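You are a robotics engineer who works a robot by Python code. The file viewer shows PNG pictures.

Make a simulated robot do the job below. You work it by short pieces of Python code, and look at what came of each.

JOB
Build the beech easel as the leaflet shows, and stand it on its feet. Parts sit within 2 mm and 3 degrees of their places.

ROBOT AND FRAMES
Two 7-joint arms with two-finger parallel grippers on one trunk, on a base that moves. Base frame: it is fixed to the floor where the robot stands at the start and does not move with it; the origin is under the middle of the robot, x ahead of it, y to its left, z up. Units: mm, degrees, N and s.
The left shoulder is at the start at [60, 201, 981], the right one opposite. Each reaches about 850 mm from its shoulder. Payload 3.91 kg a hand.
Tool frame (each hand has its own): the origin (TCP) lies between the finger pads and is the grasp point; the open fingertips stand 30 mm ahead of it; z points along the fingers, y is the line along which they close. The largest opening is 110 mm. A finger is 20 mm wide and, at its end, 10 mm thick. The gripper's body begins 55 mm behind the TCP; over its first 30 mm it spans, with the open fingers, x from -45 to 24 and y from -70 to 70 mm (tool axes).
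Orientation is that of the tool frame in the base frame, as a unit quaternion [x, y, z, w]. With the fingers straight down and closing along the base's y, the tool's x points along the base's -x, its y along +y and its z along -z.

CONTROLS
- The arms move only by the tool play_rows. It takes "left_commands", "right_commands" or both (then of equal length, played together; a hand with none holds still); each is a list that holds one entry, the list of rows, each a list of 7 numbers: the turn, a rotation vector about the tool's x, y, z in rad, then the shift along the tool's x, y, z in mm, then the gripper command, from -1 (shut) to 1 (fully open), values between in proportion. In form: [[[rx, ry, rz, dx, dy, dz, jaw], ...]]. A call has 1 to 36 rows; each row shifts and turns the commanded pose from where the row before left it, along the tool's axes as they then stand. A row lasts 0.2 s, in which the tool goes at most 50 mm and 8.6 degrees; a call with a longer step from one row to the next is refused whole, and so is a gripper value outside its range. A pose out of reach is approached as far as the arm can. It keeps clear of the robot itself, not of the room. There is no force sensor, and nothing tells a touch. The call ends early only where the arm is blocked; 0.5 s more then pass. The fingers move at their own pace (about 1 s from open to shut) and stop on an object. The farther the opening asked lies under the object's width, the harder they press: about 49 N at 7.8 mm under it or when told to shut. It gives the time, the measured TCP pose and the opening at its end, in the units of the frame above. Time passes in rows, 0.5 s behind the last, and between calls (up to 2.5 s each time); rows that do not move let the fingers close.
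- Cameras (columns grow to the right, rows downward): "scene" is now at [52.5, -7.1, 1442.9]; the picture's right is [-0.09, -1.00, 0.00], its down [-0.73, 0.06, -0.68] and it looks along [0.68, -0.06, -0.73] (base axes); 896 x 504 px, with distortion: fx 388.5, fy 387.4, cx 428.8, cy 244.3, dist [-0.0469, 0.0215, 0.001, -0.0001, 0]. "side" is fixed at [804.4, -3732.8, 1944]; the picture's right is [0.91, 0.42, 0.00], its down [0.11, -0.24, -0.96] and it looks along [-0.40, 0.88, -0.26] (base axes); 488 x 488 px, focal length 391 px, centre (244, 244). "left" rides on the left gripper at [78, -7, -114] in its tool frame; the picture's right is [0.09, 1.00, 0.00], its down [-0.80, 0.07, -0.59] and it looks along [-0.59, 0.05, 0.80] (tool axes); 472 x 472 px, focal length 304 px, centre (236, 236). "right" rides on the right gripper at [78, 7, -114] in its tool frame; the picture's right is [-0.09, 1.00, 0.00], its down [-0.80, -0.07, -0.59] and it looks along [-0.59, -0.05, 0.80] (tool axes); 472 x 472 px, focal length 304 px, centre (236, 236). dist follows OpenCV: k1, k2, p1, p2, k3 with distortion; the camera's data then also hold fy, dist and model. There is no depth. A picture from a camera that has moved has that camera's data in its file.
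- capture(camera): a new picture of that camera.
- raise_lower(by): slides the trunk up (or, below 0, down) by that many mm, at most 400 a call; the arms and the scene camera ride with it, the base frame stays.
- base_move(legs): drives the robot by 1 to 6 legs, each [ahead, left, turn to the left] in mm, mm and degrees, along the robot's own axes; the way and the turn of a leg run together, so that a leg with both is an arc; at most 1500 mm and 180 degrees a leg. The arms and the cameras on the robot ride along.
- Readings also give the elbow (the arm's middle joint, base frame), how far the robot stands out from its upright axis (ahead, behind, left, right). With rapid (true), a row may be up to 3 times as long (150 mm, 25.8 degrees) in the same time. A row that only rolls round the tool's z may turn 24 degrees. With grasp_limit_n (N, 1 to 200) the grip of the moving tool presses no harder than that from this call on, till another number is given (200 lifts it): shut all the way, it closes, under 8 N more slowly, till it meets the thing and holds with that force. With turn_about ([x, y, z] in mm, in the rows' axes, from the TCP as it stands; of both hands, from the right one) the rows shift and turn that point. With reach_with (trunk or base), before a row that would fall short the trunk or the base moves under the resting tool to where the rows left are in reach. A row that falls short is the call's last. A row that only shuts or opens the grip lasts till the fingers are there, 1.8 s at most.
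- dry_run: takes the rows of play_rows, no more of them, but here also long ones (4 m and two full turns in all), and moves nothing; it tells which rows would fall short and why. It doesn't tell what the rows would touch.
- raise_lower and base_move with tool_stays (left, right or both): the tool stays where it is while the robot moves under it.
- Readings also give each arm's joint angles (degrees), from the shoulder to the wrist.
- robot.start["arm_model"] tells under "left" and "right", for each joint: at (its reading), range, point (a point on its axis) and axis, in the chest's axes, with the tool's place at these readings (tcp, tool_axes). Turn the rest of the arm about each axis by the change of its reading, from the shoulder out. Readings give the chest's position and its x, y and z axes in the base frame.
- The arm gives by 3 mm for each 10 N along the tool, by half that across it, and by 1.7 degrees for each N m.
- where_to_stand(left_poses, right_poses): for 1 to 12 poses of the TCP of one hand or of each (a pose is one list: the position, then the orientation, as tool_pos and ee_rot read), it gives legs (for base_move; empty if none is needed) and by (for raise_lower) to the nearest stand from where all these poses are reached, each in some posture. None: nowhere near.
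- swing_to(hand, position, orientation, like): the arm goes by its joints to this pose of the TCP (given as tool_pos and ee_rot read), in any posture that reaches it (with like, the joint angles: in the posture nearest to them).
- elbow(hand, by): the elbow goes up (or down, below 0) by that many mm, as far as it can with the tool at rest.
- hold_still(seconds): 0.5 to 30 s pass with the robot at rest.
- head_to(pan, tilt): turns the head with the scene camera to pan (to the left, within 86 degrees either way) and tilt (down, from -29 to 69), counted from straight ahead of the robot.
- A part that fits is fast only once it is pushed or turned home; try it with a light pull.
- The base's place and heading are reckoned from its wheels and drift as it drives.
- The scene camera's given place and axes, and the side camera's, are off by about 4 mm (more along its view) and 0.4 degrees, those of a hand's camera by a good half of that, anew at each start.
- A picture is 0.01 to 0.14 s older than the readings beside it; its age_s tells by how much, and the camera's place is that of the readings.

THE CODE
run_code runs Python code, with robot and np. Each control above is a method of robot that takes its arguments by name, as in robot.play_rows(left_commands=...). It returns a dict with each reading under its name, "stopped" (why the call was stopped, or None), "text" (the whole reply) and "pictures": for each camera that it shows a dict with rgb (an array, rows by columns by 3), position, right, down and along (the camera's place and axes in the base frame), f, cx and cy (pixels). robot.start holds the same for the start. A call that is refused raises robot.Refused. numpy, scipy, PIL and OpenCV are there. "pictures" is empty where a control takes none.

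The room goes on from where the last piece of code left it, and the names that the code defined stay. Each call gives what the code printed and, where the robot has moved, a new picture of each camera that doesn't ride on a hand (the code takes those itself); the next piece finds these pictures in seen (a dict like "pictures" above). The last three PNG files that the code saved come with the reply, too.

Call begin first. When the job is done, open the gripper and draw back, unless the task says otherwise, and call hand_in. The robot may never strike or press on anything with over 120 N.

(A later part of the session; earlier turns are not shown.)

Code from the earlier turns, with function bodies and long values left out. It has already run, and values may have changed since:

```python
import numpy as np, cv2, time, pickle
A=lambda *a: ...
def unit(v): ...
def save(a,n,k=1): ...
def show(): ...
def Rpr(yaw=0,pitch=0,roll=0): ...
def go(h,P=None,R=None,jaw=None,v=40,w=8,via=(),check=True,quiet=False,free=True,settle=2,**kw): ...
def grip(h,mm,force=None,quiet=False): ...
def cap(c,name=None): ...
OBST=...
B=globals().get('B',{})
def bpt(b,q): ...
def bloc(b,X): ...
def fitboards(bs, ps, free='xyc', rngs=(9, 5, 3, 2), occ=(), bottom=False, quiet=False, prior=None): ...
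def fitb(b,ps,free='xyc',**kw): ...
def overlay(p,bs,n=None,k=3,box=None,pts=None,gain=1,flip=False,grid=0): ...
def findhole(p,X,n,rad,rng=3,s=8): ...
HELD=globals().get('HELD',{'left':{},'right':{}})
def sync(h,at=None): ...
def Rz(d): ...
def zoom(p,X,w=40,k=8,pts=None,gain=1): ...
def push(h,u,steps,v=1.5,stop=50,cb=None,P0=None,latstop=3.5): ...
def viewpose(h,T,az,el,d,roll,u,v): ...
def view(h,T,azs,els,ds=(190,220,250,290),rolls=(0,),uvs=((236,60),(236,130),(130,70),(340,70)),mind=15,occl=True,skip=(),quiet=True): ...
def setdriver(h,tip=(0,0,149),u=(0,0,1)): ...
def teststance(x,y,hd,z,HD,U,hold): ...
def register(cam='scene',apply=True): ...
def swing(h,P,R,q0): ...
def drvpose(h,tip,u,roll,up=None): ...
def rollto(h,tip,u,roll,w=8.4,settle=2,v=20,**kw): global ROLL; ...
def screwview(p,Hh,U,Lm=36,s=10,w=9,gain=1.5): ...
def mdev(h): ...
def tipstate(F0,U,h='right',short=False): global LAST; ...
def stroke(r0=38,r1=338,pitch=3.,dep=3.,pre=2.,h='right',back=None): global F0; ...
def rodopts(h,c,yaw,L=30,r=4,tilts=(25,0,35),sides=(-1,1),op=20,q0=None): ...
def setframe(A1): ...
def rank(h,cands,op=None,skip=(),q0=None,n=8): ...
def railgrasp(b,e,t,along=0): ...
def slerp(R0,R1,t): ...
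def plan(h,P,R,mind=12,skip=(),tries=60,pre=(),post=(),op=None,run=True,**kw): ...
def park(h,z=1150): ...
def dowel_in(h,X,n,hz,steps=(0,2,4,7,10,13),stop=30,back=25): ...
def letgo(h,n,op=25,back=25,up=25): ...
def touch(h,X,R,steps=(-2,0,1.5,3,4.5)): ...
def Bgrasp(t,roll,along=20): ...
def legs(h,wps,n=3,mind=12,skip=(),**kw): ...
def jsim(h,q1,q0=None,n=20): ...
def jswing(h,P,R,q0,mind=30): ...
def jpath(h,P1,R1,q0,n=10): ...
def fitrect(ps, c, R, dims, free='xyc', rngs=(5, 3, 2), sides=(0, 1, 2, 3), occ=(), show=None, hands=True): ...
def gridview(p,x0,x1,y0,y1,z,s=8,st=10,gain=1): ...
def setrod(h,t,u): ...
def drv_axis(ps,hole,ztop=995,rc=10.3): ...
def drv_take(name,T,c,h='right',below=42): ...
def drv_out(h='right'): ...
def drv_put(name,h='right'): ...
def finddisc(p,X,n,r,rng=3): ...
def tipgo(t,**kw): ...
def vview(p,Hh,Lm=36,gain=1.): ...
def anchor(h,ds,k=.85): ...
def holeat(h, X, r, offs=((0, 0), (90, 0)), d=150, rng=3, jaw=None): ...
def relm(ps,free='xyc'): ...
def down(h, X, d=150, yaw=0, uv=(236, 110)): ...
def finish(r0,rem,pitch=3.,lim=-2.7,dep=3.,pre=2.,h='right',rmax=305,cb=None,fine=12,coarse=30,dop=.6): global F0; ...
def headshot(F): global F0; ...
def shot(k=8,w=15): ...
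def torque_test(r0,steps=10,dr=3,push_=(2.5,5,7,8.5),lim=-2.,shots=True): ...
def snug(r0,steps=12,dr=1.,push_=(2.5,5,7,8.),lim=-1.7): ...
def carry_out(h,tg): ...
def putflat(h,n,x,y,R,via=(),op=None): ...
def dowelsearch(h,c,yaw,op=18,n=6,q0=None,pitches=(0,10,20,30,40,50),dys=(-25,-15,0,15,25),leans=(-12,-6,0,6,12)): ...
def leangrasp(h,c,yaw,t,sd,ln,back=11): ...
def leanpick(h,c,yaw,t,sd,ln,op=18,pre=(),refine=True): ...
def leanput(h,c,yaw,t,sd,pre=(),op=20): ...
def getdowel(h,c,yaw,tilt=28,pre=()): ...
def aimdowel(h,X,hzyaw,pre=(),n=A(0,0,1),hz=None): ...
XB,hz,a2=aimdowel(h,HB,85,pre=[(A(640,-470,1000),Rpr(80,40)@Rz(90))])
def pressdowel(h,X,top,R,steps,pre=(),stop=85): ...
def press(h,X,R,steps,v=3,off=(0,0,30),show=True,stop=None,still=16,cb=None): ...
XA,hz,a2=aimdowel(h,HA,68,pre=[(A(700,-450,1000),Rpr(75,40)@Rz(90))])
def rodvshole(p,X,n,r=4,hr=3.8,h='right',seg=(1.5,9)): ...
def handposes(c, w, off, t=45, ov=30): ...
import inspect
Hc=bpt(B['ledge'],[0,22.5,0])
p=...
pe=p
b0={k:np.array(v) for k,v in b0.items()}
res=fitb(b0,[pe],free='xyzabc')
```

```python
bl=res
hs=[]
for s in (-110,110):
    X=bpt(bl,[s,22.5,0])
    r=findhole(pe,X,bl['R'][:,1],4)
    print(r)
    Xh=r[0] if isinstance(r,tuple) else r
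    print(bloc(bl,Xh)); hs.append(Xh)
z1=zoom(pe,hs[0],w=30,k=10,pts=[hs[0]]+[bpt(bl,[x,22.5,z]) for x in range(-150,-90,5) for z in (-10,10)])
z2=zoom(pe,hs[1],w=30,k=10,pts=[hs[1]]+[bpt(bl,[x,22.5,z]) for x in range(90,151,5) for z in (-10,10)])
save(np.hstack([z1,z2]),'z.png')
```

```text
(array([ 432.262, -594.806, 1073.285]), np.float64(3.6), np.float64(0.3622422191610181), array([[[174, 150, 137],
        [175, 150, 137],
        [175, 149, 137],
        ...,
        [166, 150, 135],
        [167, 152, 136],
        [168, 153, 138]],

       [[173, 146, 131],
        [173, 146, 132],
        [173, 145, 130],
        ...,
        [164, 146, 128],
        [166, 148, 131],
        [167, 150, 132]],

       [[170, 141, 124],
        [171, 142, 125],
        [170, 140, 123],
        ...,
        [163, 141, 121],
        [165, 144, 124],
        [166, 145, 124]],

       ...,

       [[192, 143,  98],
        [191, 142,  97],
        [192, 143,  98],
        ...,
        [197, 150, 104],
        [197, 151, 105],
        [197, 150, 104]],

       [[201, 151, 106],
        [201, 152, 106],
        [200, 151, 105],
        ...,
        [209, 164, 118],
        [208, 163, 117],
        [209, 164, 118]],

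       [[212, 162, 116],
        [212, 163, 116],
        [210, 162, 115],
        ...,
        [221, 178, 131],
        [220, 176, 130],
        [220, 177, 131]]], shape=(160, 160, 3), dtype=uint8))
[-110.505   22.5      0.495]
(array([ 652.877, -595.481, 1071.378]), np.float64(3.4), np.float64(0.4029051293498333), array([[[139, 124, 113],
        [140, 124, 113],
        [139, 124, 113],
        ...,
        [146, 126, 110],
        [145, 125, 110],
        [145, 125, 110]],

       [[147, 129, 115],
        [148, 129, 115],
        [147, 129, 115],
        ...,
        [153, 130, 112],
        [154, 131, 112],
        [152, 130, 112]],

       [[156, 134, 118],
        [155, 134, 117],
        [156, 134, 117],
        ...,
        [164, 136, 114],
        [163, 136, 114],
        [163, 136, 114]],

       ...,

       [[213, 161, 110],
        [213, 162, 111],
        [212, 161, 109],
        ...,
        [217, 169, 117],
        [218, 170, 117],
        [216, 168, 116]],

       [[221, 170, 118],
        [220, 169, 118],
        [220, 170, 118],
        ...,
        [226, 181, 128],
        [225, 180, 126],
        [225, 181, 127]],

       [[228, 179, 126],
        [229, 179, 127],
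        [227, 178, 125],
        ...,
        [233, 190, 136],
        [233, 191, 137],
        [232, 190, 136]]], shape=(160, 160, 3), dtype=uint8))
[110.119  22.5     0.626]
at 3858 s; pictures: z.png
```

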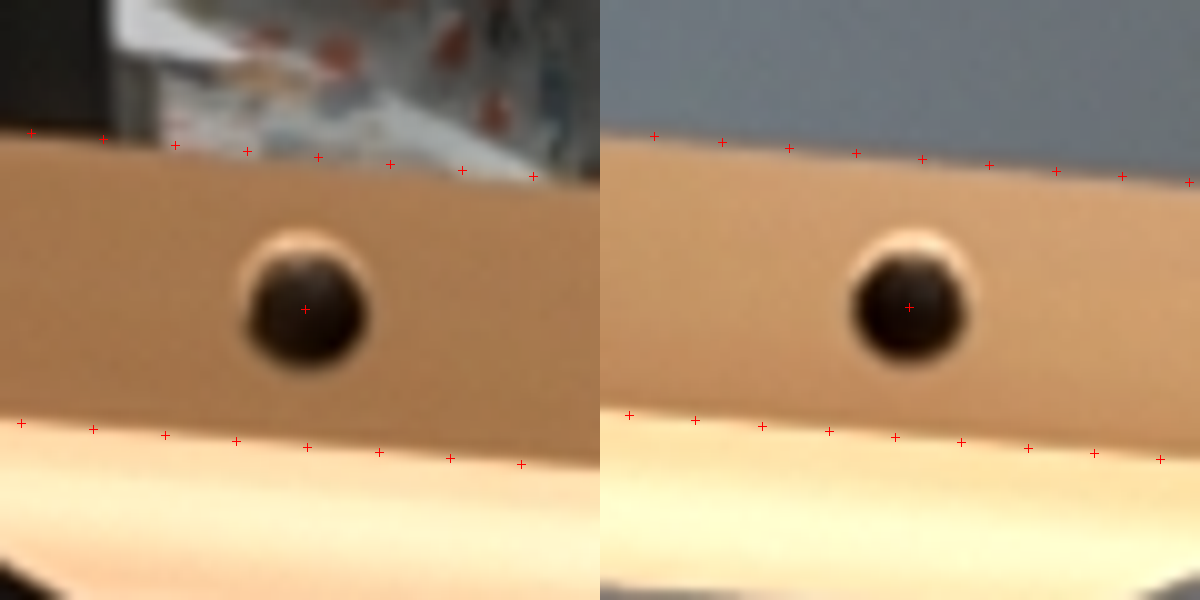

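```python
park('left')
mid=(XA+XB)/2; print(XA,XB,mid)
ax=unit((XA-XB)*A([1,1,0])); yw=np.degrees(np.arctan2(ax[1],ax[0])); print(yw)
Rp=Rz(yw)@Rpr(0,0)
hl=HELD['right']['ledge']
def ledgeP(zbot,dxy=(0,0)):
    c=A([mid[0]+dxy[0],mid[1]+dxy[1],zbot+22.5]); return c-Rp@hl['c']
print(ledgeP(882), Rp)
r=plan('right',ledgeP(900),Rp,v=30,w=6)
go('right',ledgeP(882),Rp,v=10)
sync('right'); p=cap('right'); overlay(p,[B['ledge'],B['A'],B['mast']],'o.png',k=2)
```

```text
plan left try 0 {}
left home None [-6.9, -11.2, 7.4, 113.7, -21.4, 73.2, 17.9]
[ 767.425 -419.675  855.8  ] [ 547.575 -419.85   855.8  ] [ 657.5   -419.763  855.8  ]
0.045607274492153294
[ 660.281 -419.76   929.766] [[-1.    -0.001  0.   ]
 [-0.001  1.     0.   ]
 [ 0.     0.    -1.   ]]
plan right try 0 {}
right at [ 661.5 -419.7  929.5] err [ 1.2  0.1 -0.3] rot [ 0.1 -0.  -0.1] open 19.6 elb [ 418. -493. 1324.]
at 3868 s; pictures: scene, side, o.png
```

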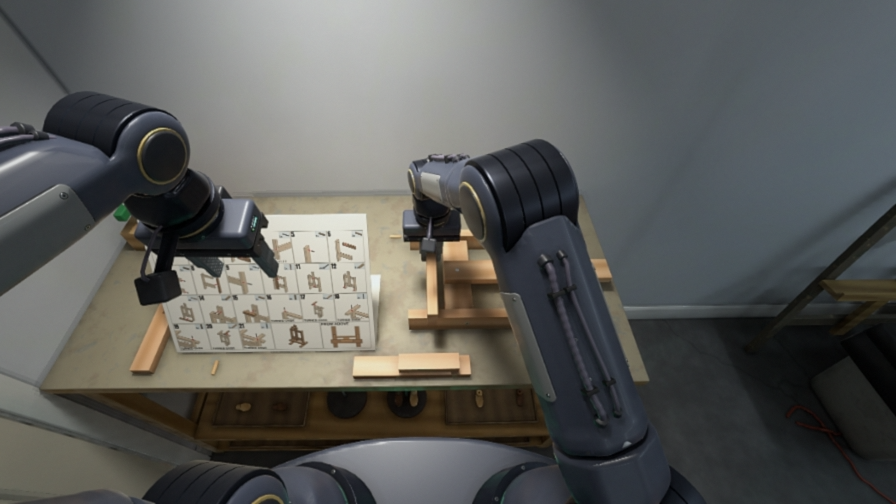

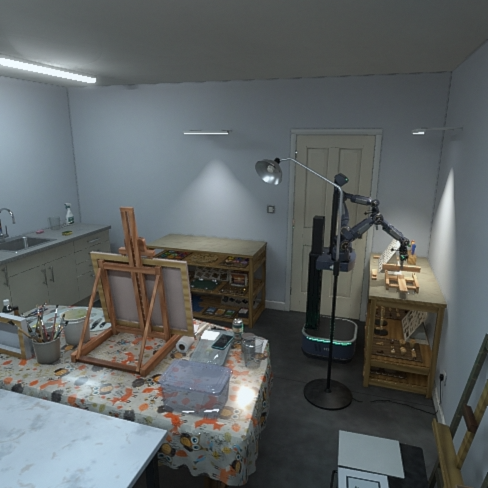

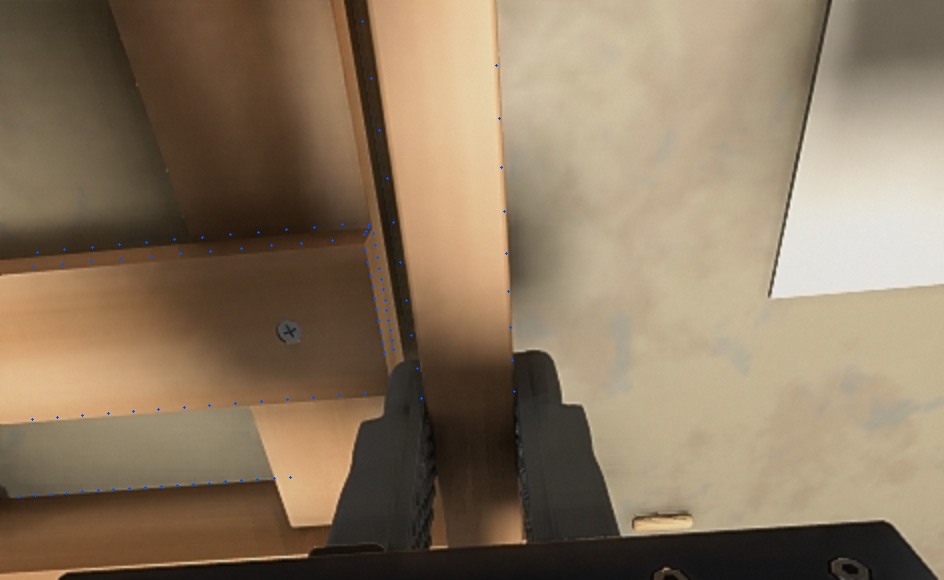

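```python
grip('left',62)
TB=XB+A([0,0,25]); TA=XA+A([0,0,25])
pv=[]
def tryview(h,T,**k):
    try:
        p=view(h,T,**k); return p
    except Exception as e:
        print('fail',e); return None
p=tryview('left',TB,azs=(-10,-20,0,-30),els=(20,28,35),ds=(180,210,240),rolls=(0,45,-45,90,-90),quiet=False)
if p: pv.append(p); overlay(p,[B['ledge'],B['B'],B['A']],'o.png',k=2)
```

```text
left opening 61.6 dev [ 0.4  1.1 -0.2] [0. 0. 0.]
fail no view
at 3870 s; pictures: scene, side
```

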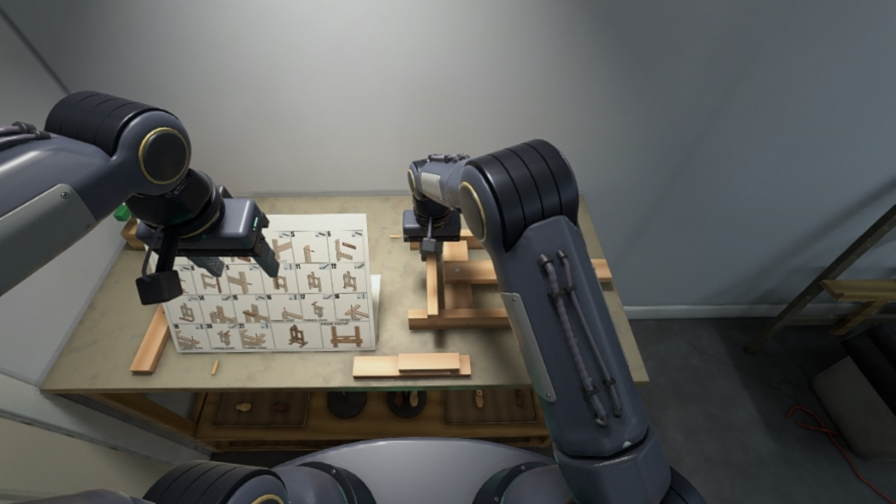

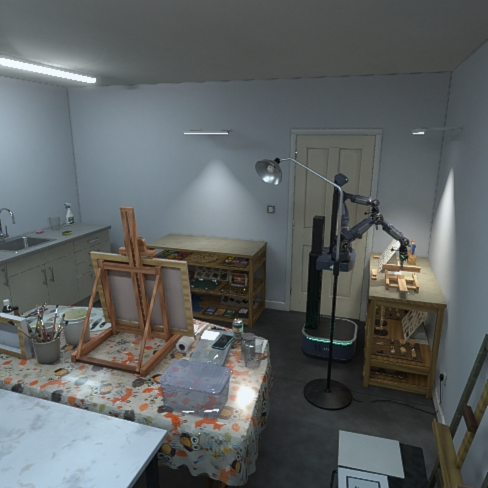

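```python
def vc(h,T,azs,els,ds,rolls,uvs=((236,100),)):
    out=[]
    for az in azs:
        for el in els:
            for d in ds:
                for ro in rolls:
                    for (u,v) in uvs:
                        P,R=viewpose(h,T,az,el,d,ro,u,v); out.append(((az,el,d,ro,u,v),P,R))
    return out
TB=XB+A([0,0,15]); TA=XA+A([0,0,15])
import time; t=time.time()
rank('left',vc('left',TB,(0,-20,-40),(15,25,35),(190,230),(0,45,-45,90,-90)),op=62,n=12)
print(time.time()-t)
rank('left',vc('left',TA,(-45,-60,-75,-90),(20,30,40),(200,250),(0,45,-45,90,-90)),op=62,n=12)
```

```text
, -90, 236, 100) 0.0 {'leaflet': (-48, 'fore'), 'table': (56, 'hand'), 'A': (59, 'hand')} [16, 89, 8, 24, 43, 83, -20] [500, -112, 1108]
left (-75, 30, 200, 0, 236, 100) 0.0 {'ohand': (-19, 'hand'), 'ledge': (1, 'hand'), 'leaflet': (19, 'fore')} [4, 66, 11, 62, 24, 43, -93] [482, -133, 1253]
left (-75, 30, 200, 45, 236, 100) 0.0 {'leaflet': (-36, 'fore'), 'ohand': (-18, 'hand'), 'ledge': (0, 'hand')} [18, 64, 32, 82, 0, 18, -126] [465, -63, 1239]
left (-75, 30, 200, -45, 236, 100) 0.0 {'leaflet': (4, 'fore'), 'ledge': (9, 'hand'), 'ohand': (25, 'hand')} [5, 79, 7, 37, 28, 66, -50] [504, -153, 1185]
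left (-75, 30, 200, 90, 236, 100) 0.0 {'leaflet': (-52, 'fore'), 'ohand': (-14, 'hand'), 'ledge': (-6, 'hand')} [2, 62, -2, 91, -86, -35, -69] [472, -139, 1279]
left (-75, 30, 200, -90, 236, 100) 0.0 {'leaflet': (-50, 'fore'), 'A': (19, 'hand'), 'ledge': (19, 'hand')} [10, 90, 8, 21, 34, 77, -11] [508, -150, 1113]
left (-75, 30, 250, 0, 236, 100) 0.0 {'ohand': (-5, 'hand'), 'leaflet': (20, 'hand'), 'ledge': (47, 'hand')} [7, 60, 10, 67, 25, 46, -96] [465, -109, 1279]
left (-75, 30, 250, 45, 236, 100) 0.0 {'leaflet': (-20, 'fore'), 'ohand': (0, 'hand'), 'ledge': (42, 'hand')} [21, 57, 30, 87, 10, 22, -135] [441, -42, 1269]
left (-75, 30, 250, -45, 236, 100) 0.0 {'leaflet': (25, 'fore'), 'ohand': (38, 'hand'), 'ledge': (57, 'hand')} [8, 72, 6, 43, 29, 68, -53] [493, -126, 1215]
left (-75, 30, 250, 90, 236, 100) 0.0 {'leaflet': (-34, 'fore'), 'ohand': (-2, 'hand'), 'rib2': (9, 'hand')} [7, 55, 0, 95, -94, -35, -65] [451, -102, 1300]
left (-75, 30, 250, -90, 236, 100) 0.0 {'leaflet': (-27, 'fore'), 'A': (64, 'hand'), 'ledge': (66, 'hand')} [12, 82, 5, 31, 37, 78, -14] [502, -119, 1152]
left (-75, 40, 200, 0, 236, 100) 0.0 {'ohand': (-18, 'hand'), 'ledge': (0, 'hand'), 'oarm': (28, 'hand')} [-2, 66, 8, 57, 11, 47, -78] [484, -167, 1263]
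left (-75, 40, 200, 45, 236, 100) 0.0 {'ohand': (-31, 'hand'), 'ledge': (-7, 'hand'), 'leaflet': (-5, 'fore')} [6, 60, 20, 79, -4, 23, -113] [467, -118, 1280]
left (-75, 40, 200, -45, 236, 100) 0.0 {'ledge': (7, 'hand'), 'leaflet': (25, 'fore'), 'ohand': (26, 'hand')} [1, 79, 7, 32, 18, 68, -39] [505, -178, 1192]
left (-75, 40, 200, 90, 236, 100) 0.0 {'leaflet': (-43, 'fore'), 'ohand': (-32, 'hand'), 'ledge': (-3, 'hand')} [0, 58, 2, 90, -102, -21, -54] [463, -142, 1298]
left (-75, 40, 200, -90, 236, 100) 0.0 {'leaflet': (-22, 'fore'), 'ledge': (10, 'hand'), 'A': (24, 'hand')} [6, 87, 6, 22, 27, 76, -3] [510, -164, 1138]
left (-75, 40, 250, 0, 236, 100) 0.0 {'ohand': (-15, 'hand'), 'leaflet': (24, 'hand'), 'oarm': (34, 'hand')} [0, 60, 8, 62, 12, 49, -80] [466, -143, 1292]
left (-75, 40, 250, 45, 236, 100) 0.0 {'ohand': (-22, 'hand'), 'leaflet': (-1, 'hand'), 'ledge': (35, 'hand')} [8, 53, 20, 83, 1, 26, -118] [444, -96, 1309]
left (-75, 40, 250, -45, 236, 100) 0.0 {'ohand': (23, 'hand'), 'leaflet': (42, 'hand'), 'ledge': (52, 'hand')} [3, 71, 5, 39, 19, 69, -41] [495, -152, 1228]
left (-75, 40, 250, 90, 236, 100) 0.0 {'ohand': (-22, 'hand'), 'leaflet': (-19, 'fore'), 'rib2': (30, 'hand')} [28, 59, 39, 94, -26, 12, -150] [434, -15, 1248]
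left (-75, 40, 250, -90, 236, 100) 0.0 {'leaflet': (9, 'fore'), 'ledge': (58, 'hand'), 'A': (71, 'hand')} [8, 78, 4, 31, 29, 76, -5] [503, -136, 1180]
left (-90, 20, 200, 0, 236, 100) 0.0 {'ohand': (-3, 'hand'), 'leaflet': (0, 'fore'), 'ledge': (12, 'hand')} [7, 77, 11, 42, 29, 68, -107] [501, -138, 1189]
left (-90, 20, 200, 45, 236, 100) 0.0 {'leaflet': (-37, 'fore'), 'ohand': (2, 'hand'), 'ledge': (15, 'hand')} [19, 70, 26, 67, 24, 44, -158] [476, -65, 1204]
left (-90, 20, 200, -45, 236, 100) 139.1 {'leaflet': (-50, 'fore'), 'ledge': (15, 'hand'), 'ohand': (50, 'hand')} [9, 93, 22, 19, 14, 96, -54] [508, -161, 1095]
left (-90, 20, 200, 90, 236, 100) 0.0 {'leaflet': (-44, 'fore'), 'ohand': (7, 'hand'), 'ledge': (12, 'hand')} [13, 71, 4, 73, -116, -53, -53] [487, -98, 1214]
left (-90, 20, 200, -90, 236, 100) 467.3 {'ledge': (-41, 'fore'), 'ohand': (-40, 'fore'), 'A': (-17, 'fore')} [-10, 118, 27, 2, 30, 115, 15] [465, -305, 1001]
left (-90, 20, 250, 0, 236, 100) 0.0 {'leaflet': (13, 'fore'), 'ohand': (29, 'hand'), 'ledge': (61, 'hand')} [11, 74, 10, 42, 29, 73, -108] [494, -115, 1200]
left (-90, 20, 250, 45, 236, 100) 0.0 {'leaflet': (-25, 'fore'), 'ohand': (46, 'hand'), 'ledge': (63, 'hand')} [23, 66, 25, 67, 24, 50, -158] [462, -43, 1218]
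left (-90, 20, 250, -45, 236, 100) 169.7 {'leaflet': (-54, 'fore'), 'back': (57, 'hand'), 'ledge': (63, 'hand')} [12, 91, 20, 24, 16, 97, -55] [506, -142, 1102]
left (-90, 20, 250, 90, 236, 100) 1.2 {'leaflet': (-46, 'fore'), 'rib2': (21, 'hand'), 'ohand': (31, 'hand')} [49, 96, 78, 73, -43, 50, -172] [398, 27, 1014]
left (-90, 20, 250, -90, 236, 100) 449.4 {'leaflet': (-40, 'fore'), 'A': (-27, 'fore'), 'table': (3, 'fore')} [-4, 118, 26, 2, 30, 115, 12] [469, -277, 990]
left (-90, 30, 200, 0, 236, 100) 0.0 {'ohand': (-3, 'hand'), 'ledge': (5, 'hand'), 'leaflet': (28, 'fore')} [3, 74, 9, 43, 20, 65, -98] [499, -157, 1213]
left (-90, 30, 200, 45, 236, 100) 0.0 {'ohand': (-11, 'hand'), 'leaflet': (-5, 'fore'), 'ledge': (10, 'hand')} [11, 65, 18, 69, 21, 41, -150] [477, -101, 1245]
left (-90, 30, 200, -45, 236, 100) 105.2 {'leaflet': (-30, 'fore'), 'ledge': (8, 'hand'), 'ohand': (44, 'hand')} [5, 90, 20, 17, 8, 95, -49] [511, -175, 1121]
left (-90, 30, 200, 90, 236, 100) 0.0 {'leaflet': (-53, 'fore'), 'ohand': (-11, 'hand'), 'ledge': (3, 'hand')} [39, 86, 63, 76, -40, 37, -167] [439, 8, 1083]
left (-90, 30, 200, -90, 236, 100) 431.0 {'leaflet': (-29, 'fore'), 'A': (-28, 'fore'), 'ledge': (-9, 'fore')} [-6, 118, 22, 2, 23, 115, 9] [468, -286, 994]
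left (-90, 30, 250, 0, 236, 100) 0.0 {'ohand': (15, 'hand'), 'leaflet': (46, 'fore'), 'ledge': (54, 'hand')} [5, 70, 9, 44, 21, 69, -100] [491, -135, 1230]
left (-90, 30, 250, 45, 236, 100) 0.0 {'leaflet': (10, 'hand'), 'ohand': (20, 'hand'), 'ledge': (57, 'hand')} [13, 60, 16, 70, 24, 47, -152] [462, -83, 1266]
left (-90, 30, 250, -45, 236, 100) 159.5 {'leaflet': (-48, 'fore'), 'rib2': (55, 'fore'), 'ledge': (56, 'hand')} [3, 98, 19, 2, 11, 109, -48] [507, -203, 1080]
left (-90, 30, 250, 90, 236, 100) 0.0 {'leaflet': (-43, 'fore'), 'ohand': (10, 'hand'), 'rib2': (39, 'hand')} [44, 82, 66, 77, -38, 42, -168] [421, 31, 1097]
left (-90, 30, 250, -90, 236, 100) 353.7 {'leaflet': (-51, 'fore'), 'rib2': (-19, 'fore'), 'table': (21, 'fore')} [3, 114, 20, 2, 22, 115, 2] [482, -235, 1000]
left (-90, 40, 200, 0, 236, 100) 0.0 {'ohand': (-3, 'hand'), 'ledge': (1, 'hand'), 'oarm': (45, 'hand')} [-2, 74, 8, 42, 11, 64, -89] [498, -183, 1227]
left (-90, 40, 200, 45, 236, 100) 0.0 {'ohand': (-17, 'hand'), 'ledge': (8, 'hand'), 'leaflet': (15, 'hand')} [4, 63, 15, 69, 10, 40, -137] [475, -130, 1269]
left (-90, 40, 200, -45, 236, 100) 170.5 {'leaflet': (-54, 'fore'), 'ledge': (7, 'hand'), 'ohand': (22, 'fore')} [-3, 100, 18, 2, 3, 106, -44] [505, -241, 1085]
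left (-90, 40, 200, 90, 236, 100) 0.0 {'leaflet': (-47, 'fore'), 'ohand': (-20, 'hand'), 'ledge': (-2, 'hand')} [30, 74, 51, 78, -34, 33, -162] [458, -16, 1160]
left (-90, 40, 200, -90, 236, 100) 402.1 {'leaflet': (-44, 'fore'), 'A': (-19, 'fore'), 'ledge': (2, 'hand')} [-3, 117, 17, 2, 15, 115, 4] [474, -269, 995]
left (-90, 40, 250, 0, 236, 100) 0.0 {'ohand': (-3, 'hand'), 'ledge': (49, 'hand'), 'oarm': (54, 'hand')} [0, 69, 8, 43, 11, 68, -90] [489, -162, 1248]
left (-90, 40, 250, 45, 236, 100) 0.0 {'leaflet': (-3, 'hand'), 'ohand': (0, 'hand'), 'ledge': (50, 'hand')} [6, 58, 14, 70, 12, 45, -139] [459, -112, 1292]
left (-90, 40, 250, -45, 236, 100) 86.1 {'leaflet': (21, 'fore'), 'ohand': (47, 'hand'), 'ledge': (51, 'hand')} [3, 84, 16, 18, 4, 96, -45] [510, -177, 1161]
left (-90, 40, 250, 90, 236, 100) 0.0 {'leaflet': (-21, 'fore'), 'ohand': (-5, 'hand'), 'ledge': (46, 'hand')} [35, 70, 54, 79, -33, 38, -164] [439, 8, 1177]
left (-90, 40, 250, -90, 236, 100) 422.8 {'leaflet': (-47, 'fore'), 'A': (0, 'fore'), 'table': (3, 'fore')} [-1, 117, 16, 2, 16, 115, 3] [474, -258, 991]
at 3870 s; pictures: none, as the robot has not moved
```

```python
import io, contextlib, re, ast
def qrank(h,cands,op=None,skip=(),mind=12,top=8,pr=True,q0=None):
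    out=[]
    for c in cands:
        f=io.StringIO()
        with contextlib.redirect_stdout(f):
            rank(h,[('X',c[1],c[2])],op=op,skip=skip,q0=q0)
        s=f.getvalue().strip()
        m=re.match(r"\w+ X ([\d.]+) (\{.*\}) (\[.*?\]) (\[.*\])",s)
        e=float(m.group(1)); cl=ast.literal_eval(m.group(2)); q=ast.literal_eval(m.group(3))
        mc=min([v[0] for v in cl.values()]+[999])
        if e<1.5 and mc>=mind: out.append((c[0],c[1],c[2],mc,cl,q))
    if pr:
        for o in out[:top]: print(o[0],o[3],o[4],o[5])
        print(len(out),'of',len(cands))
    return out
cb_=qrank('left',vc('left',TB,(0,-20,-40,-60),(15,25,35),(190,230),(0,45,-45,90,-90)),op=62,top=25)
ca_=qrank('left',vc('left',TA,(-45,-60,-75,-90,-105),(20,30),(210,250),(0,-20,-45)),op=62,top=20)
```

```text
(0, 15, 190, 0, 236, 100) 16 {'ledge': (16, 'hand'), 'dB': (54, 'hand'), 'oarm': (59, 'upper')} [-29, 70, 17, 129, -133, 88, 161]
(0, 15, 230, 0, 236, 100) 26 {'ledge': (26, 'hand'), 'oarm': (42, 'upper'), 'dB': (84, 'hand')} [-33, 71, 21, 134, -127, 94, 164]
(0, 25, 190, 0, 236, 100) 17 {'ledge': (17, 'hand'), 'dB': (55, 'hand'), 'oarm': (60, 'fore')} [-35, 59, 9, 128, -125, 65, 157]
(0, 25, 190, -90, 236, 100) 14 {'clamp': (14, 'hand'), 'ledge': (26, 'hand'), 'f1': (30, 'hand')} [-25, 80, 0, 136, 20, -98, 86]
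(0, 25, 230, 0, 236, 100) 23 {'ledge': (23, 'hand'), 'oarm': (54, 'fore'), 'dB': (85, 'hand')} [-40, 56, 12, 133, -120, 68, 159]
(0, 25, 230, -45, 236, 100) 18 {'ledge': (18, 'hand'), 'oarm': (28, 'upper'), 'clamp': (59, 'hand')} [-47, 62, -5, 142, 37, -71, 48]
(0, 35, 190, 0, 236, 100) 17 {'ledge': (17, 'hand'), 'ohand': (37, 'hand'), 'oarm': (50, 'fore')} [-42, 52, -2, 124, -116, 43, 149]
(0, 35, 190, -90, 236, 100) 23 {'clamp': (23, 'hand'), 'ledge': (26, 'hand'), 'B': (35, 'hand')} [-25, 68, 1, 138, 21, -79, 85]
(0, 35, 230, 0, 236, 100) 23 {'ledge': (23, 'hand'), 'oarm': (46, 'fore'), 'ohand': (68, 'hand')} [-48, 47, -2, 129, -110, 43, 148]
(0, 35, 230, -45, 236, 100) 23 {'ledge': (23, 'hand'), 'ohand': (61, 'hand'), 'leaflet': (70, 'hand')} [-52, 50, -15, 140, 34, -46, 46]
(0, 35, 230, -90, 236, 100) 28 {'ledge': (28, 'hand'), 'clamp': (36, 'hand'), 'oarm': (51, 'upper')} [-33, 66, 1, 144, 28, -81, 90]
(-20, 15, 230, 0, 236, 100) 26 {'ledge': (26, 'hand'), 'oarm': (32, 'upper'), 'leaflet': (72, 'hand')} [-40, 65, -6, 145, 21, -82, -4]
(-20, 15, 230, -45, 236, 100) 23 {'ledge': (23, 'hand'), 'leaflet': (41, 'hand'), 'B': (56, 'hand')} [-3, 68, 1, 145, -13, -91, 18]
(-20, 25, 190, -90, 236, 100) 17 {'B': (17, 'hand'), 'clamp': (18, 'hand'), 'f1': (28, 'hand')} [8, 70, 4, 136, -22, -79, 59]
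(-20, 25, 230, 0, 236, 100) 21 {'ledge': (21, 'hand'), 'leaflet': (73, 'hand'), 'oarm': (80, 'fore')} [-46, 51, -13, 142, 22, -55, -6]
(-20, 25, 230, 45, 236, 100) 21 {'ledge': (21, 'hand'), 'oarm': (33, 'upper'), 'clamp': (65, 'hand')} [-51, 60, 0, 136, -131, 65, 120]
(-20, 25, 230, -45, 236, 100) 21 {'ledge': (21, 'hand'), 'leaflet': (43, 'hand'), 'rib2': (59, 'hand')} [-12, 54, 0, 145, -3, -68, 26]
(-20, 25, 230, -90, 236, 100) 26 {'clamp': (26, 'hand'), 'ledge': (43, 'hand'), 'f1': (44, 'hand')} [12, 70, 5, 143, -25, -84, 54]
(-20, 35, 190, -90, 236, 100) 20 {'B': (20, 'hand'), 'ledge': (26, 'hand'), 'clamp': (33, 'hand')} [2, 60, 5, 137, -13, -63, 65]
(-20, 35, 230, 0, 236, 100) 18 {'ledge': (18, 'hand'), 'ohand': (58, 'hand'), 'oarm': (70, 'fore')} [-62, 47, -32, 136, 13, -27, 6]
(-20, 35, 230, 45, 236, 100) 27 {'ledge': (27, 'hand'), 'oarm': (48, 'fore'), 'ohand': (59, 'hand')} [-49, 51, 0, 132, -122, 48, 103]
(-20, 35, 230, -45, 236, 100) 25 {'ledge': (25, 'hand'), 'leaflet': (44, 'hand'), 'ohand': (50, 'hand')} [-21, 43, -5, 141, 2, -43, 31]
(-20, 35, 230, -90, 236, 100) 40 {'ledge': (40, 'hand'), 'clamp': (40, 'hand'), 'leaflet': (53, 'hand')} [3, 57, 6, 144, -12, -67, 64]
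(-40, 15, 230, 0, 236, 100) 25 {'ledge': (25, 'hand'), 'leaflet': (47, 'hand'), 'rib2': (64, 'hand')} [-4, 54, -1, 144, -22, -68, -27]
(-40, 25, 230, 0, 236, 100) 20 {'ledge': (20, 'hand'), 'leaflet': (52, 'hand'), 'ohand': (76, 'hand')} [-17, 44, -5, 141, -14, -47, -19]
38 of 120
(-75, 30, 250, -45, 236, 100) 25 {'leaflet': (25, 'fore'), 'ohand': (38, 'hand'), 'ledge': (57, 'hand')} [8, 72, 6, 43, 29, 68, -53]
(-90, 20, 250, 0, 236, 100) 13 {'leaflet': (13, 'fore'), 'ohand': (29, 'hand'), 'ledge': (61, 'hand')} [11, 74, 10, 42, 29, 73, -108]
(-90, 30, 210, -20, 236, 100) 13 {'leaflet': (13, 'fore'), 'ledge': (18, 'hand'), 'ohand': (21, 'hand')} [3, 83, 12, 23, 17, 80, -76]
(-90, 30, 250, 0, 236, 100) 15 {'ohand': (15, 'hand'), 'leaflet': (46, 'fore'), 'ledge': (54, 'hand')} [5, 70, 9, 44, 21, 69, -100]
(-90, 30, 250, -20, 236, 100) 29 {'leaflet': (29, 'fore'), 'ohand': (37, 'hand'), 'ledge': (54, 'hand')} [5, 80, 11, 24, 18, 83, -77]
5 of 60
at 3870 s; pictures: none, as the robot has not moved
```

```python
def vgo(h,T,az,el,d,ro=0,u=236,v=100,**k):
    P,R=viewpose(h,T,az,el,d,ro,u,v)
    plan(h,P,R,**k); 
    return cap(h)
pa1=vgo('left',TA,-88,30,255,-15,op=62)
overlay(pa1,[B['ledge'],B['B'],B['A']],'o.png',k=2)
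```

```text
plan left try 25 {'leaflet': (27, 'hand'), 'ohand': (26, 'hand')}
at 3874 s; pictures: scene, side, o.png
```

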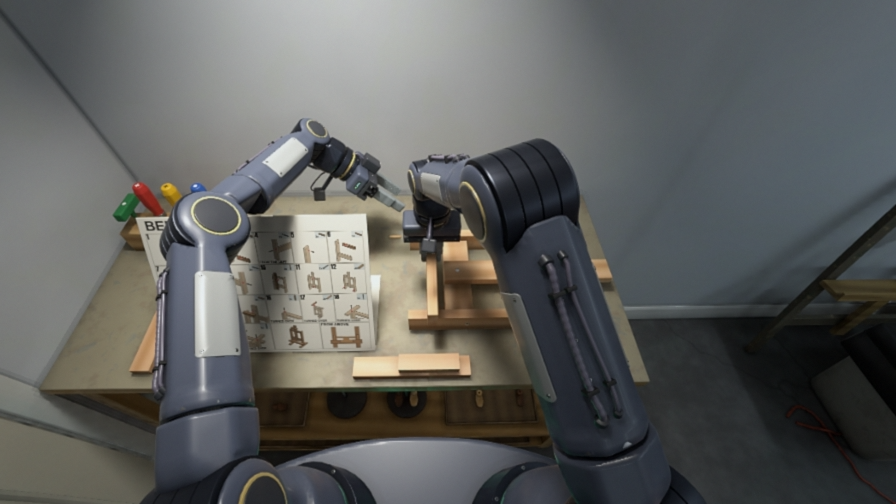

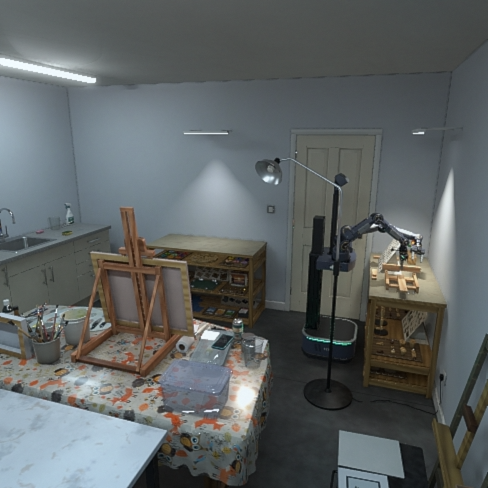

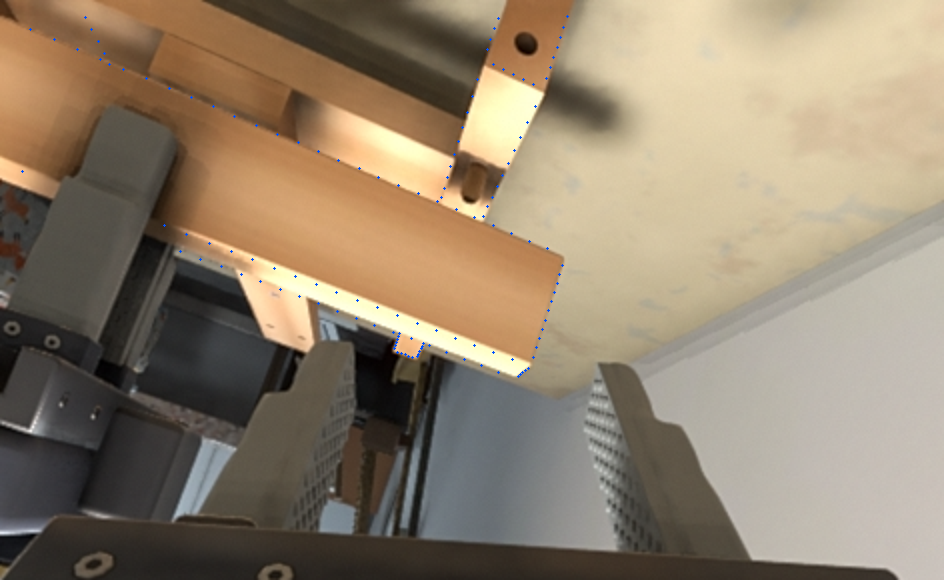

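```python
park('left')
pb1=vgo('left',TB,-40,22,230,0,op=62)
overlay(pb1,[B['ledge'],B['B'],B['A']],'o.png',k=2)
pb2=vgo('left',TB,-12,18,235,-15,op=62)
overlay(pb2,[B['ledge'],B['B'],B['A']],'o2.png',k=2)
```

```text
plan left try 5 {}
left home None [-8.7, -11.2, 6.0, 113.7, -21.5, 73.4, 18.6]
plan left try 3 {'ledge': (21, 'hand')}
plan left try 0 {'ledge': (22, 'hand')}
at 3885 s; pictures: scene, side, o.png, o2.png
```

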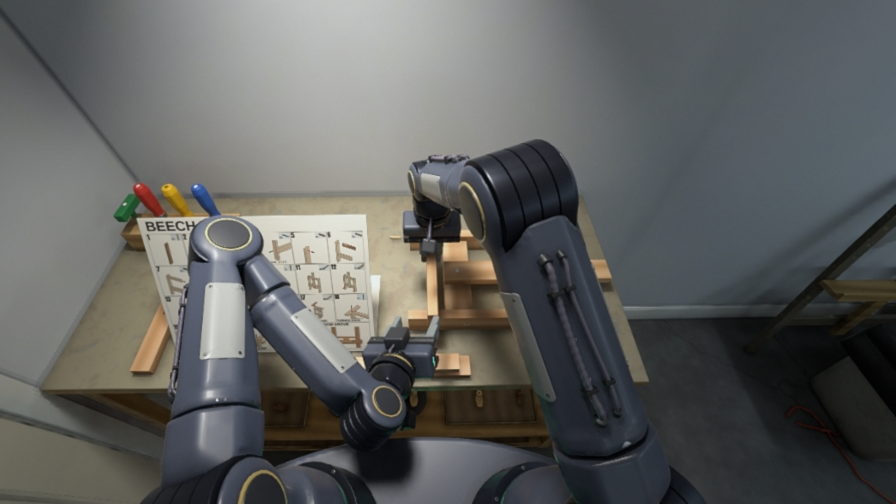

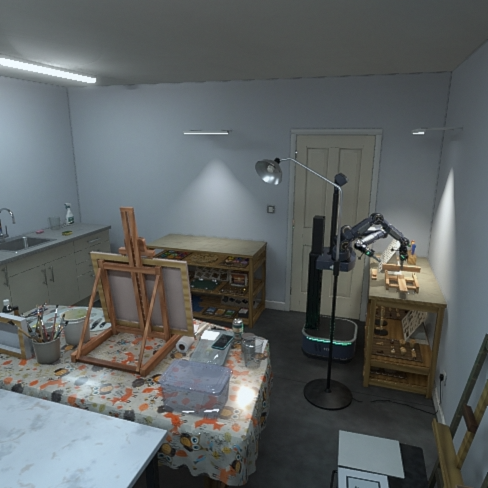

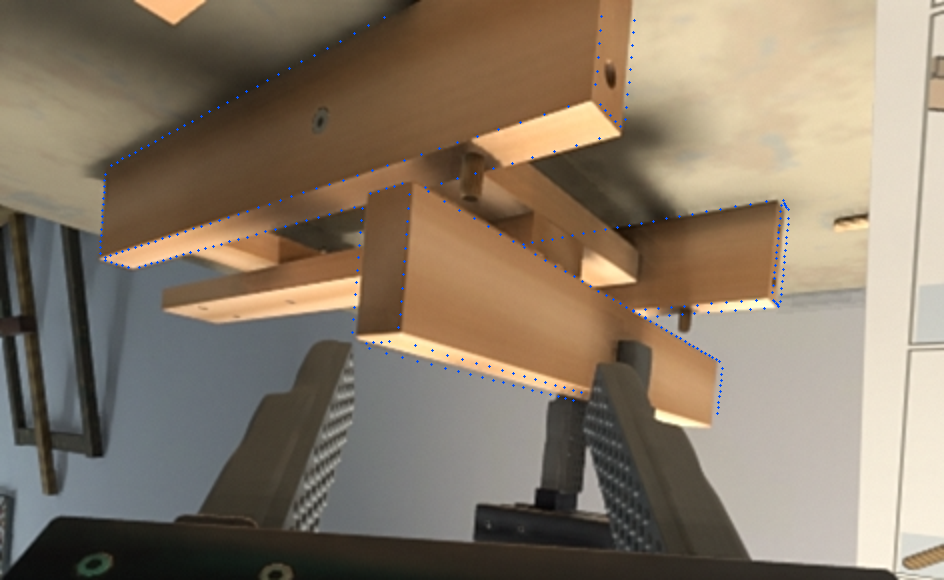

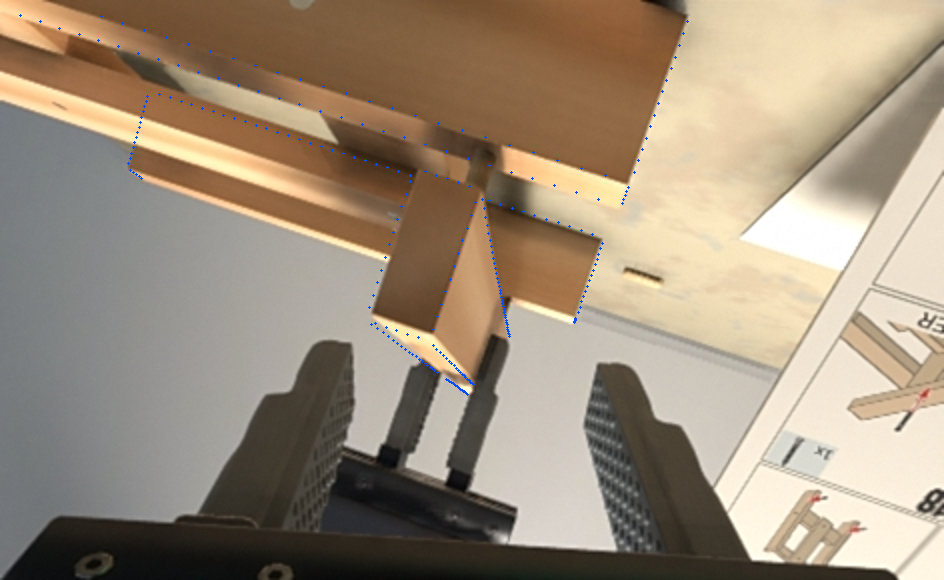

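```python
def cp(b): return {k:np.array(v) for k,v in b.items()}
def camfix(p,names,free='xyzabc',occ=(),quiet=False,**k):
    bs=[cp(B[n]) for n in names]
    r=fitboards(bs,[p],free=free,occ=occ,quiet=quiet,**k)
    r0=r[0] if isinstance(r,(list,tuple)) else r
    if isinstance(r0,(list,tuple)): r0=r0[0]
    b=B[names[0]]
    Rt=b['R']@r0['R'].T
    q=dict(p)
    q['position']=b['c']+Rt@(A(p['position'])-r0['c'])
    for k_ in ('right','down','along'): q[k_]=Rt@A(p[k_])
    return q
print(pa1.keys())
sync('right')
FRM=['A','B','mast','lrail','urail']
qs=[camfix(p,FRM,occ=[B['ledge']]) for p in (pa1,pb1,pb2)]
for i,q in enumerate(qs):
    overlay(q,[B['ledge']]+[B[n] for n in FRM],'o%d.png'%i,k=2,pts=[XA+A([0,0,14]),XB+A([0,0,14])])
```

```text
dict_keys(['position', 'right', 'down', 'along', 'f', 'cx', 'cy', 'age_s', 'rgb', 'cam', 'st', 'raw', 'left_pose', 'left_open', 'right_pose', 'right_open'])
fit xyzabc [ 0.39 -3.43 -1.   -0.14  0.17 -0.11] n 200 inl 0.94 c [ 766.5 -543.8  826.5] d [339.4  56.   20. ] ax [-0.005 -1.     0.003]
fit xyzabc [ 1.25 -2.92 -0.91  0.05  0.02 -0.19] n 398 inl 0.94 c [ 767.4 -543.3  826.6] d [339.4  56.   20. ] ax [-0.006 -1.    -0.001]
fit xyzabc [ 2.28 -1.19  0.25  0.01 -0.14 -0.15] n 231 inl 0.94 c [ 768.4 -541.6  827.8] d [339.4  56.   20. ] ax [-0.006 -1.    -0.   ]
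at 3885 s; pictures: o0.png, o1.png, o2.png
```

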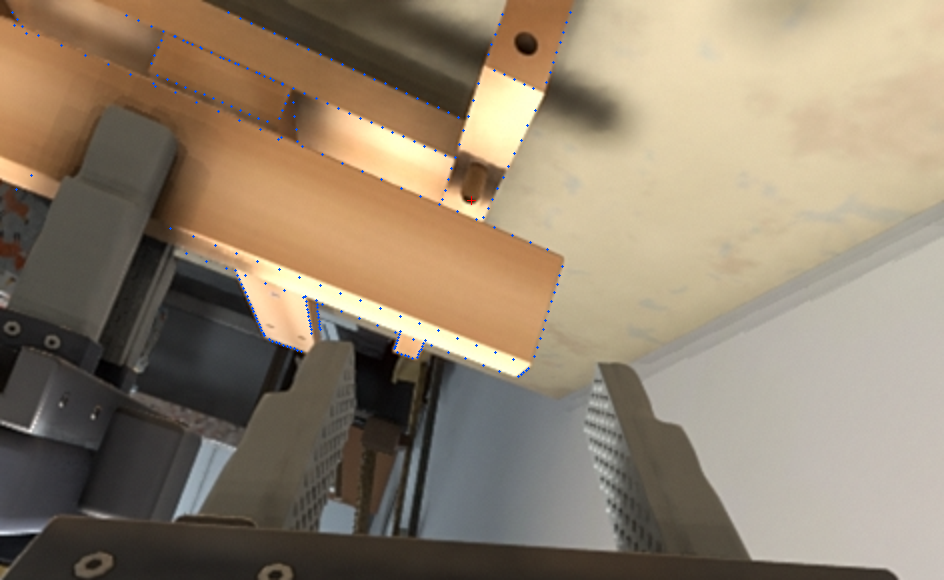

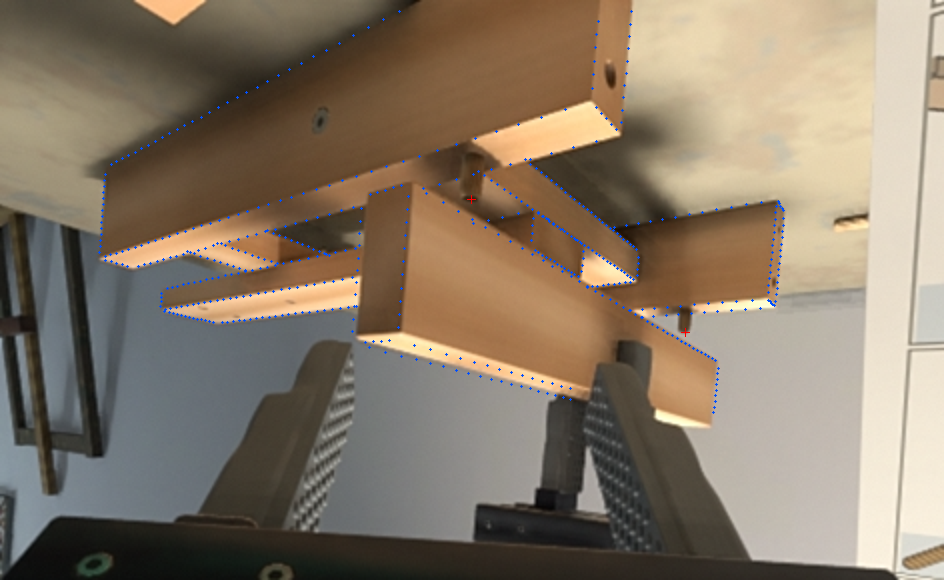

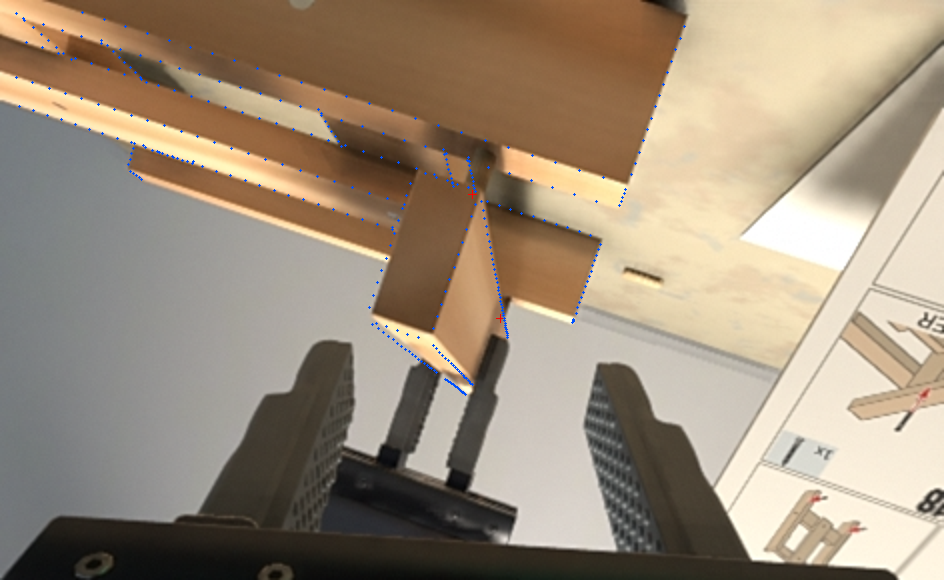

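```python
for sub in (qs,qs[:2],qs[1:],[qs[0],qs[2]]):
    bl=fitb(cp(B['ledge']),sub,free='xyzabc',occ=[B[n] for n in FRM])
    print('  B',bpt(bl,[-110,22.5,0])-XB,'A',bpt(bl,[110,22.5,0])-XA, bl['R'][:,1])
bl=fitb(cp(B['ledge']),qs,free='xyzabc',occ=[B[n] for n in FRM])
for i,q in enumerate(qs):
    overlay(q,[bl],'o%d.png'%i,k=2,pts=[XA+A([0,0,14]),XB+A([0,0,14])])
```

```text
fit xyzabc [ 0.86 -0.24 -1.39 -1.44 -0.19 -0.31] n 323 inl 0.9 c [ 658.6 -420.   903.1] d [300.  45.  20.] ax [ 1.    -0.005  0.004]
  B [ 1.136 -0.13  24.427] A [ 1.282 -1.399 25.199] [ 0.003 -0.025 -1.   ]
fit xyzabc [ 0.14  0.19 -1.23 -1.82 -0.19 -0.49] n 201 inl 0.89 c [ 657.9 -419.5  903.3] d [300.  45.  20.] ax [ 1.    -0.008  0.004]
  B [ 0.418  0.482 24.588] A [ 0.559 -1.451 25.377] [ 0.003 -0.031 -0.999]
fit xyzabc [ 1.36 -0.36 -1.67 -1.35 -0.08 -0.27] n 242 inl 0.94 c [ 659.1 -420.1  902.8] d [300.  45.  20.] ax [ 1.    -0.004  0.002]
  B [ 1.594 -0.304 24.357] A [ 1.742 -1.408 24.712] [ 0.002 -0.023 -1.   ]
fit xyzabc [-0.03  0.1  -1.18 -1.61 -0.23 -0.22] n 208 inl 0.92 c [ 657.7 -419.6  903.3] d [300.  45.  20.] ax [ 1.    -0.003  0.004]
  B [ 0.258 -0.053 24.568] A [ 0.405 -0.939 25.474] [ 0.004 -0.028 -1.   ]
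fit xyzabc [ 0.86 -0.24 -1.39 -1.44 -0.19 -0.31] n 323 inl 0.9 c [ 658.6 -420.   903.1] d [300.  45.  20.] ax [ 1.    -0.005  0.004]
at 3885 s; pictures: o0.png, o1.png, o2.png
```

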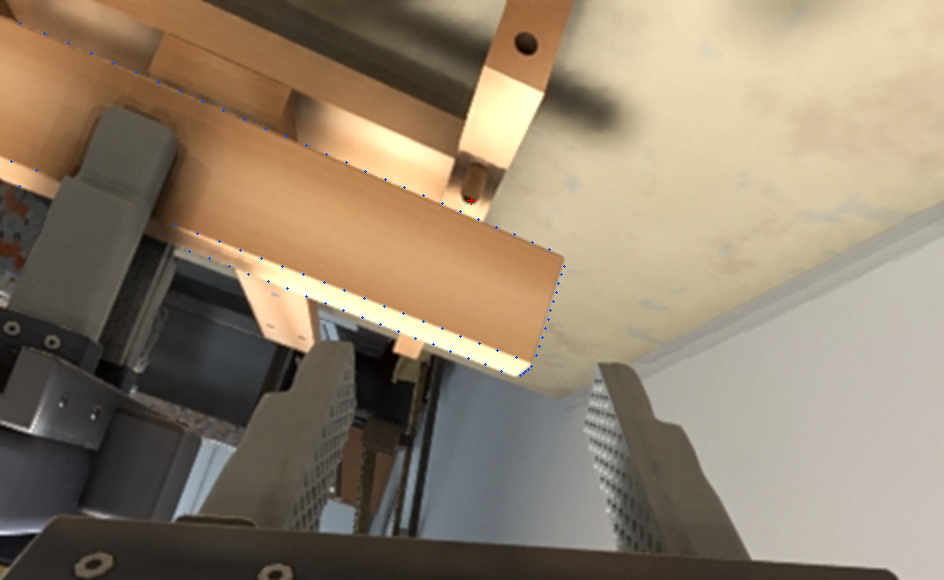

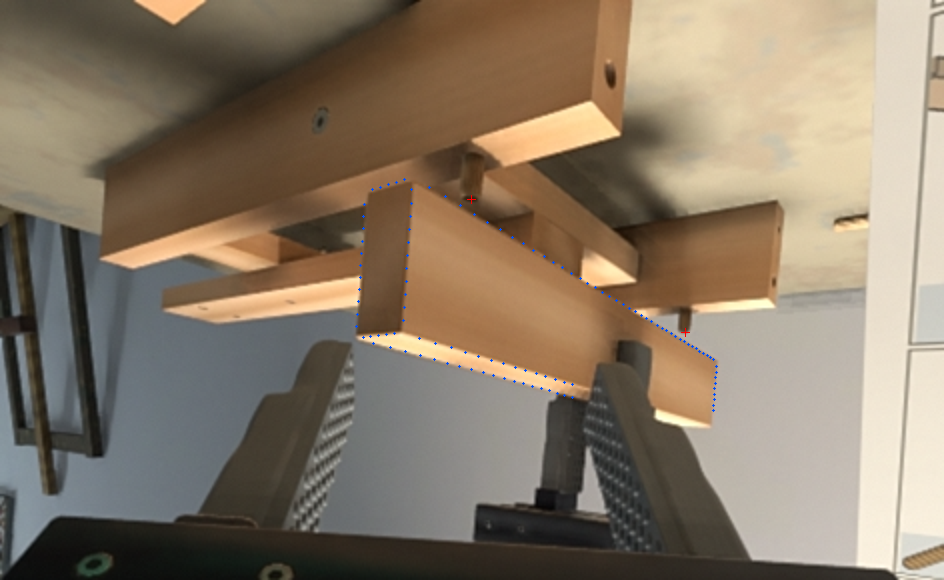

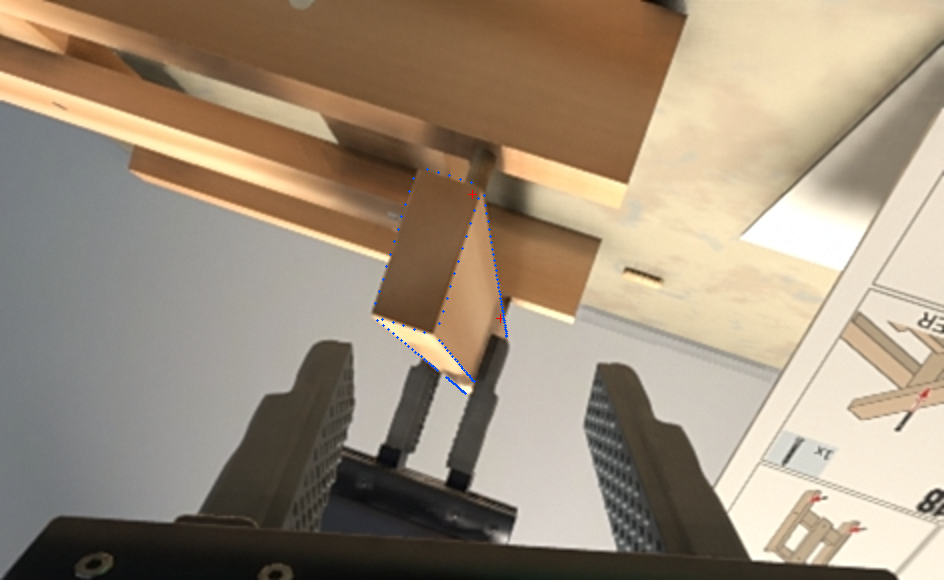

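```python
for w in (45,44):
  b_=cp(B['ledge']); b_['d'][1]=w
  for sub in (qs,qs[:2],qs[1:],[qs[0],qs[2]]):
    bl=fitb(cp(b_),sub,free='xyzbc',occ=[B[n] for n in FRM],quiet=True)
    print(w,'  B',bpt(bl,[-110,w/2,0])-XB,'A',bpt(bl,[110,w/2,0])-XA)
pr=cap('right')
br=fitb(cp(B['ledge']),[pr],free='yc'); print(bpt(br,[-110,22.5,0])-XB,bpt(br,[110,22.5,0])-XA)
print(bpt(B['ledge'],[-110,22.5,0])-XB,bpt(B['ledge'],[110,22.5,0])-XA)
print(mdev('right'))
```

```text
45   B [ 1.483  0.106 24.347] A [ 1.629 -1.237 24.895]
45   B [ 0.443  1.036 24.581] A [ 0.585 -0.914 25.258]
45   B [ 1.85  -0.023 24.346] A [ 1.998 -1.2   24.64 ]
45   B [ 0.482  0.259 24.25 ] A [ 0.626 -1.293 25.01 ]
44   B [ 0.875  0.558 25.159] A [ 1.022 -0.677 25.668]
44   B [ 0.234  1.367 25.509] A [ 0.378 -0.313 25.869]
44   B [ 1.414  0.203 24.905] A [ 1.562 -0.967 24.956]
44   B [ 0.23   0.54  25.268] A [ 0.378  0.047 26.078]
fit yc [ 0.35 -0.36] n 20 inl 0.65 c [ 657.8 -419.4  904.5] d [300.  45.  20.] ax [ 1.    -0.006  0.   ]
[ 0.2    1.122 26.185] [ 0.346 -0.344 26.208]
[ 0.198  0.074 26.185] [ 0.348  0.001 26.208]
[-0.195  0.045 -0.681  0.002 -0.002 -0.003]
at 3885 s; pictures: none, as the robot has not moved
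```

```python
Rp=Rz(0.33)@Rp
P0=ledgeP(882)+A([-0.6,0.15,0])
go('right',P0,Rp,v=5)
go('right',P0-A([0,0,8]),Rp,v=5)
r=push('right',A([0,0,-1.]),(2,4,6,8,10,12),v=2,stop=25)
pb3=cap('left'); sync('right'); overlay(pb3,[B['ledge']],'o.png',k=2)
```

```text
right at [ 660.7 -420.7  929.2] err [ 1.  -1.1 -0.6] rot [ 0.2 -0.1  0. ] open 19.6 elb [ 421. -492. 1325.] 
right at [ 659.6 -419.4  921.4] err [-0.1  0.2 -0.4] rot [ 0.2 -0.   0. ] open 19.6 elb [ 418. -488. 1323.] 
cmd 2.0 went 2.3 F~-1 lat [-0.7 -0.1  0. ] rot [ 0.1 -0.1 -0. ] 19.6
cmd 4.0 went 4.1 F~-0 lat [-0.3 -0.7  0. ] rot [ 0.1 -0.   0. ] 19.6
cmd 6.0 went 6.9 F~-3 lat [-0.4 -0.5  0. ] rot [-0.  -0.1 -0.2] 19.6
cmd 8.0 went 7.2 F~3 lat [-0.5 -0.9  0. ] rot [ 0.  -0.  -0.4] 19.6
cmd 10.0 went 7.7 F~8 lat [-0.5 -0.8  0. ] rot [-0.   0.  -0.4] 19.6
cmd 12.0 went 7.5 F~15 lat [-0.2 -0.5  0. ] rot [-0.1 -0.1 -0.4] 19.6
at 3891 s; pictures: scene, side, o.png
```

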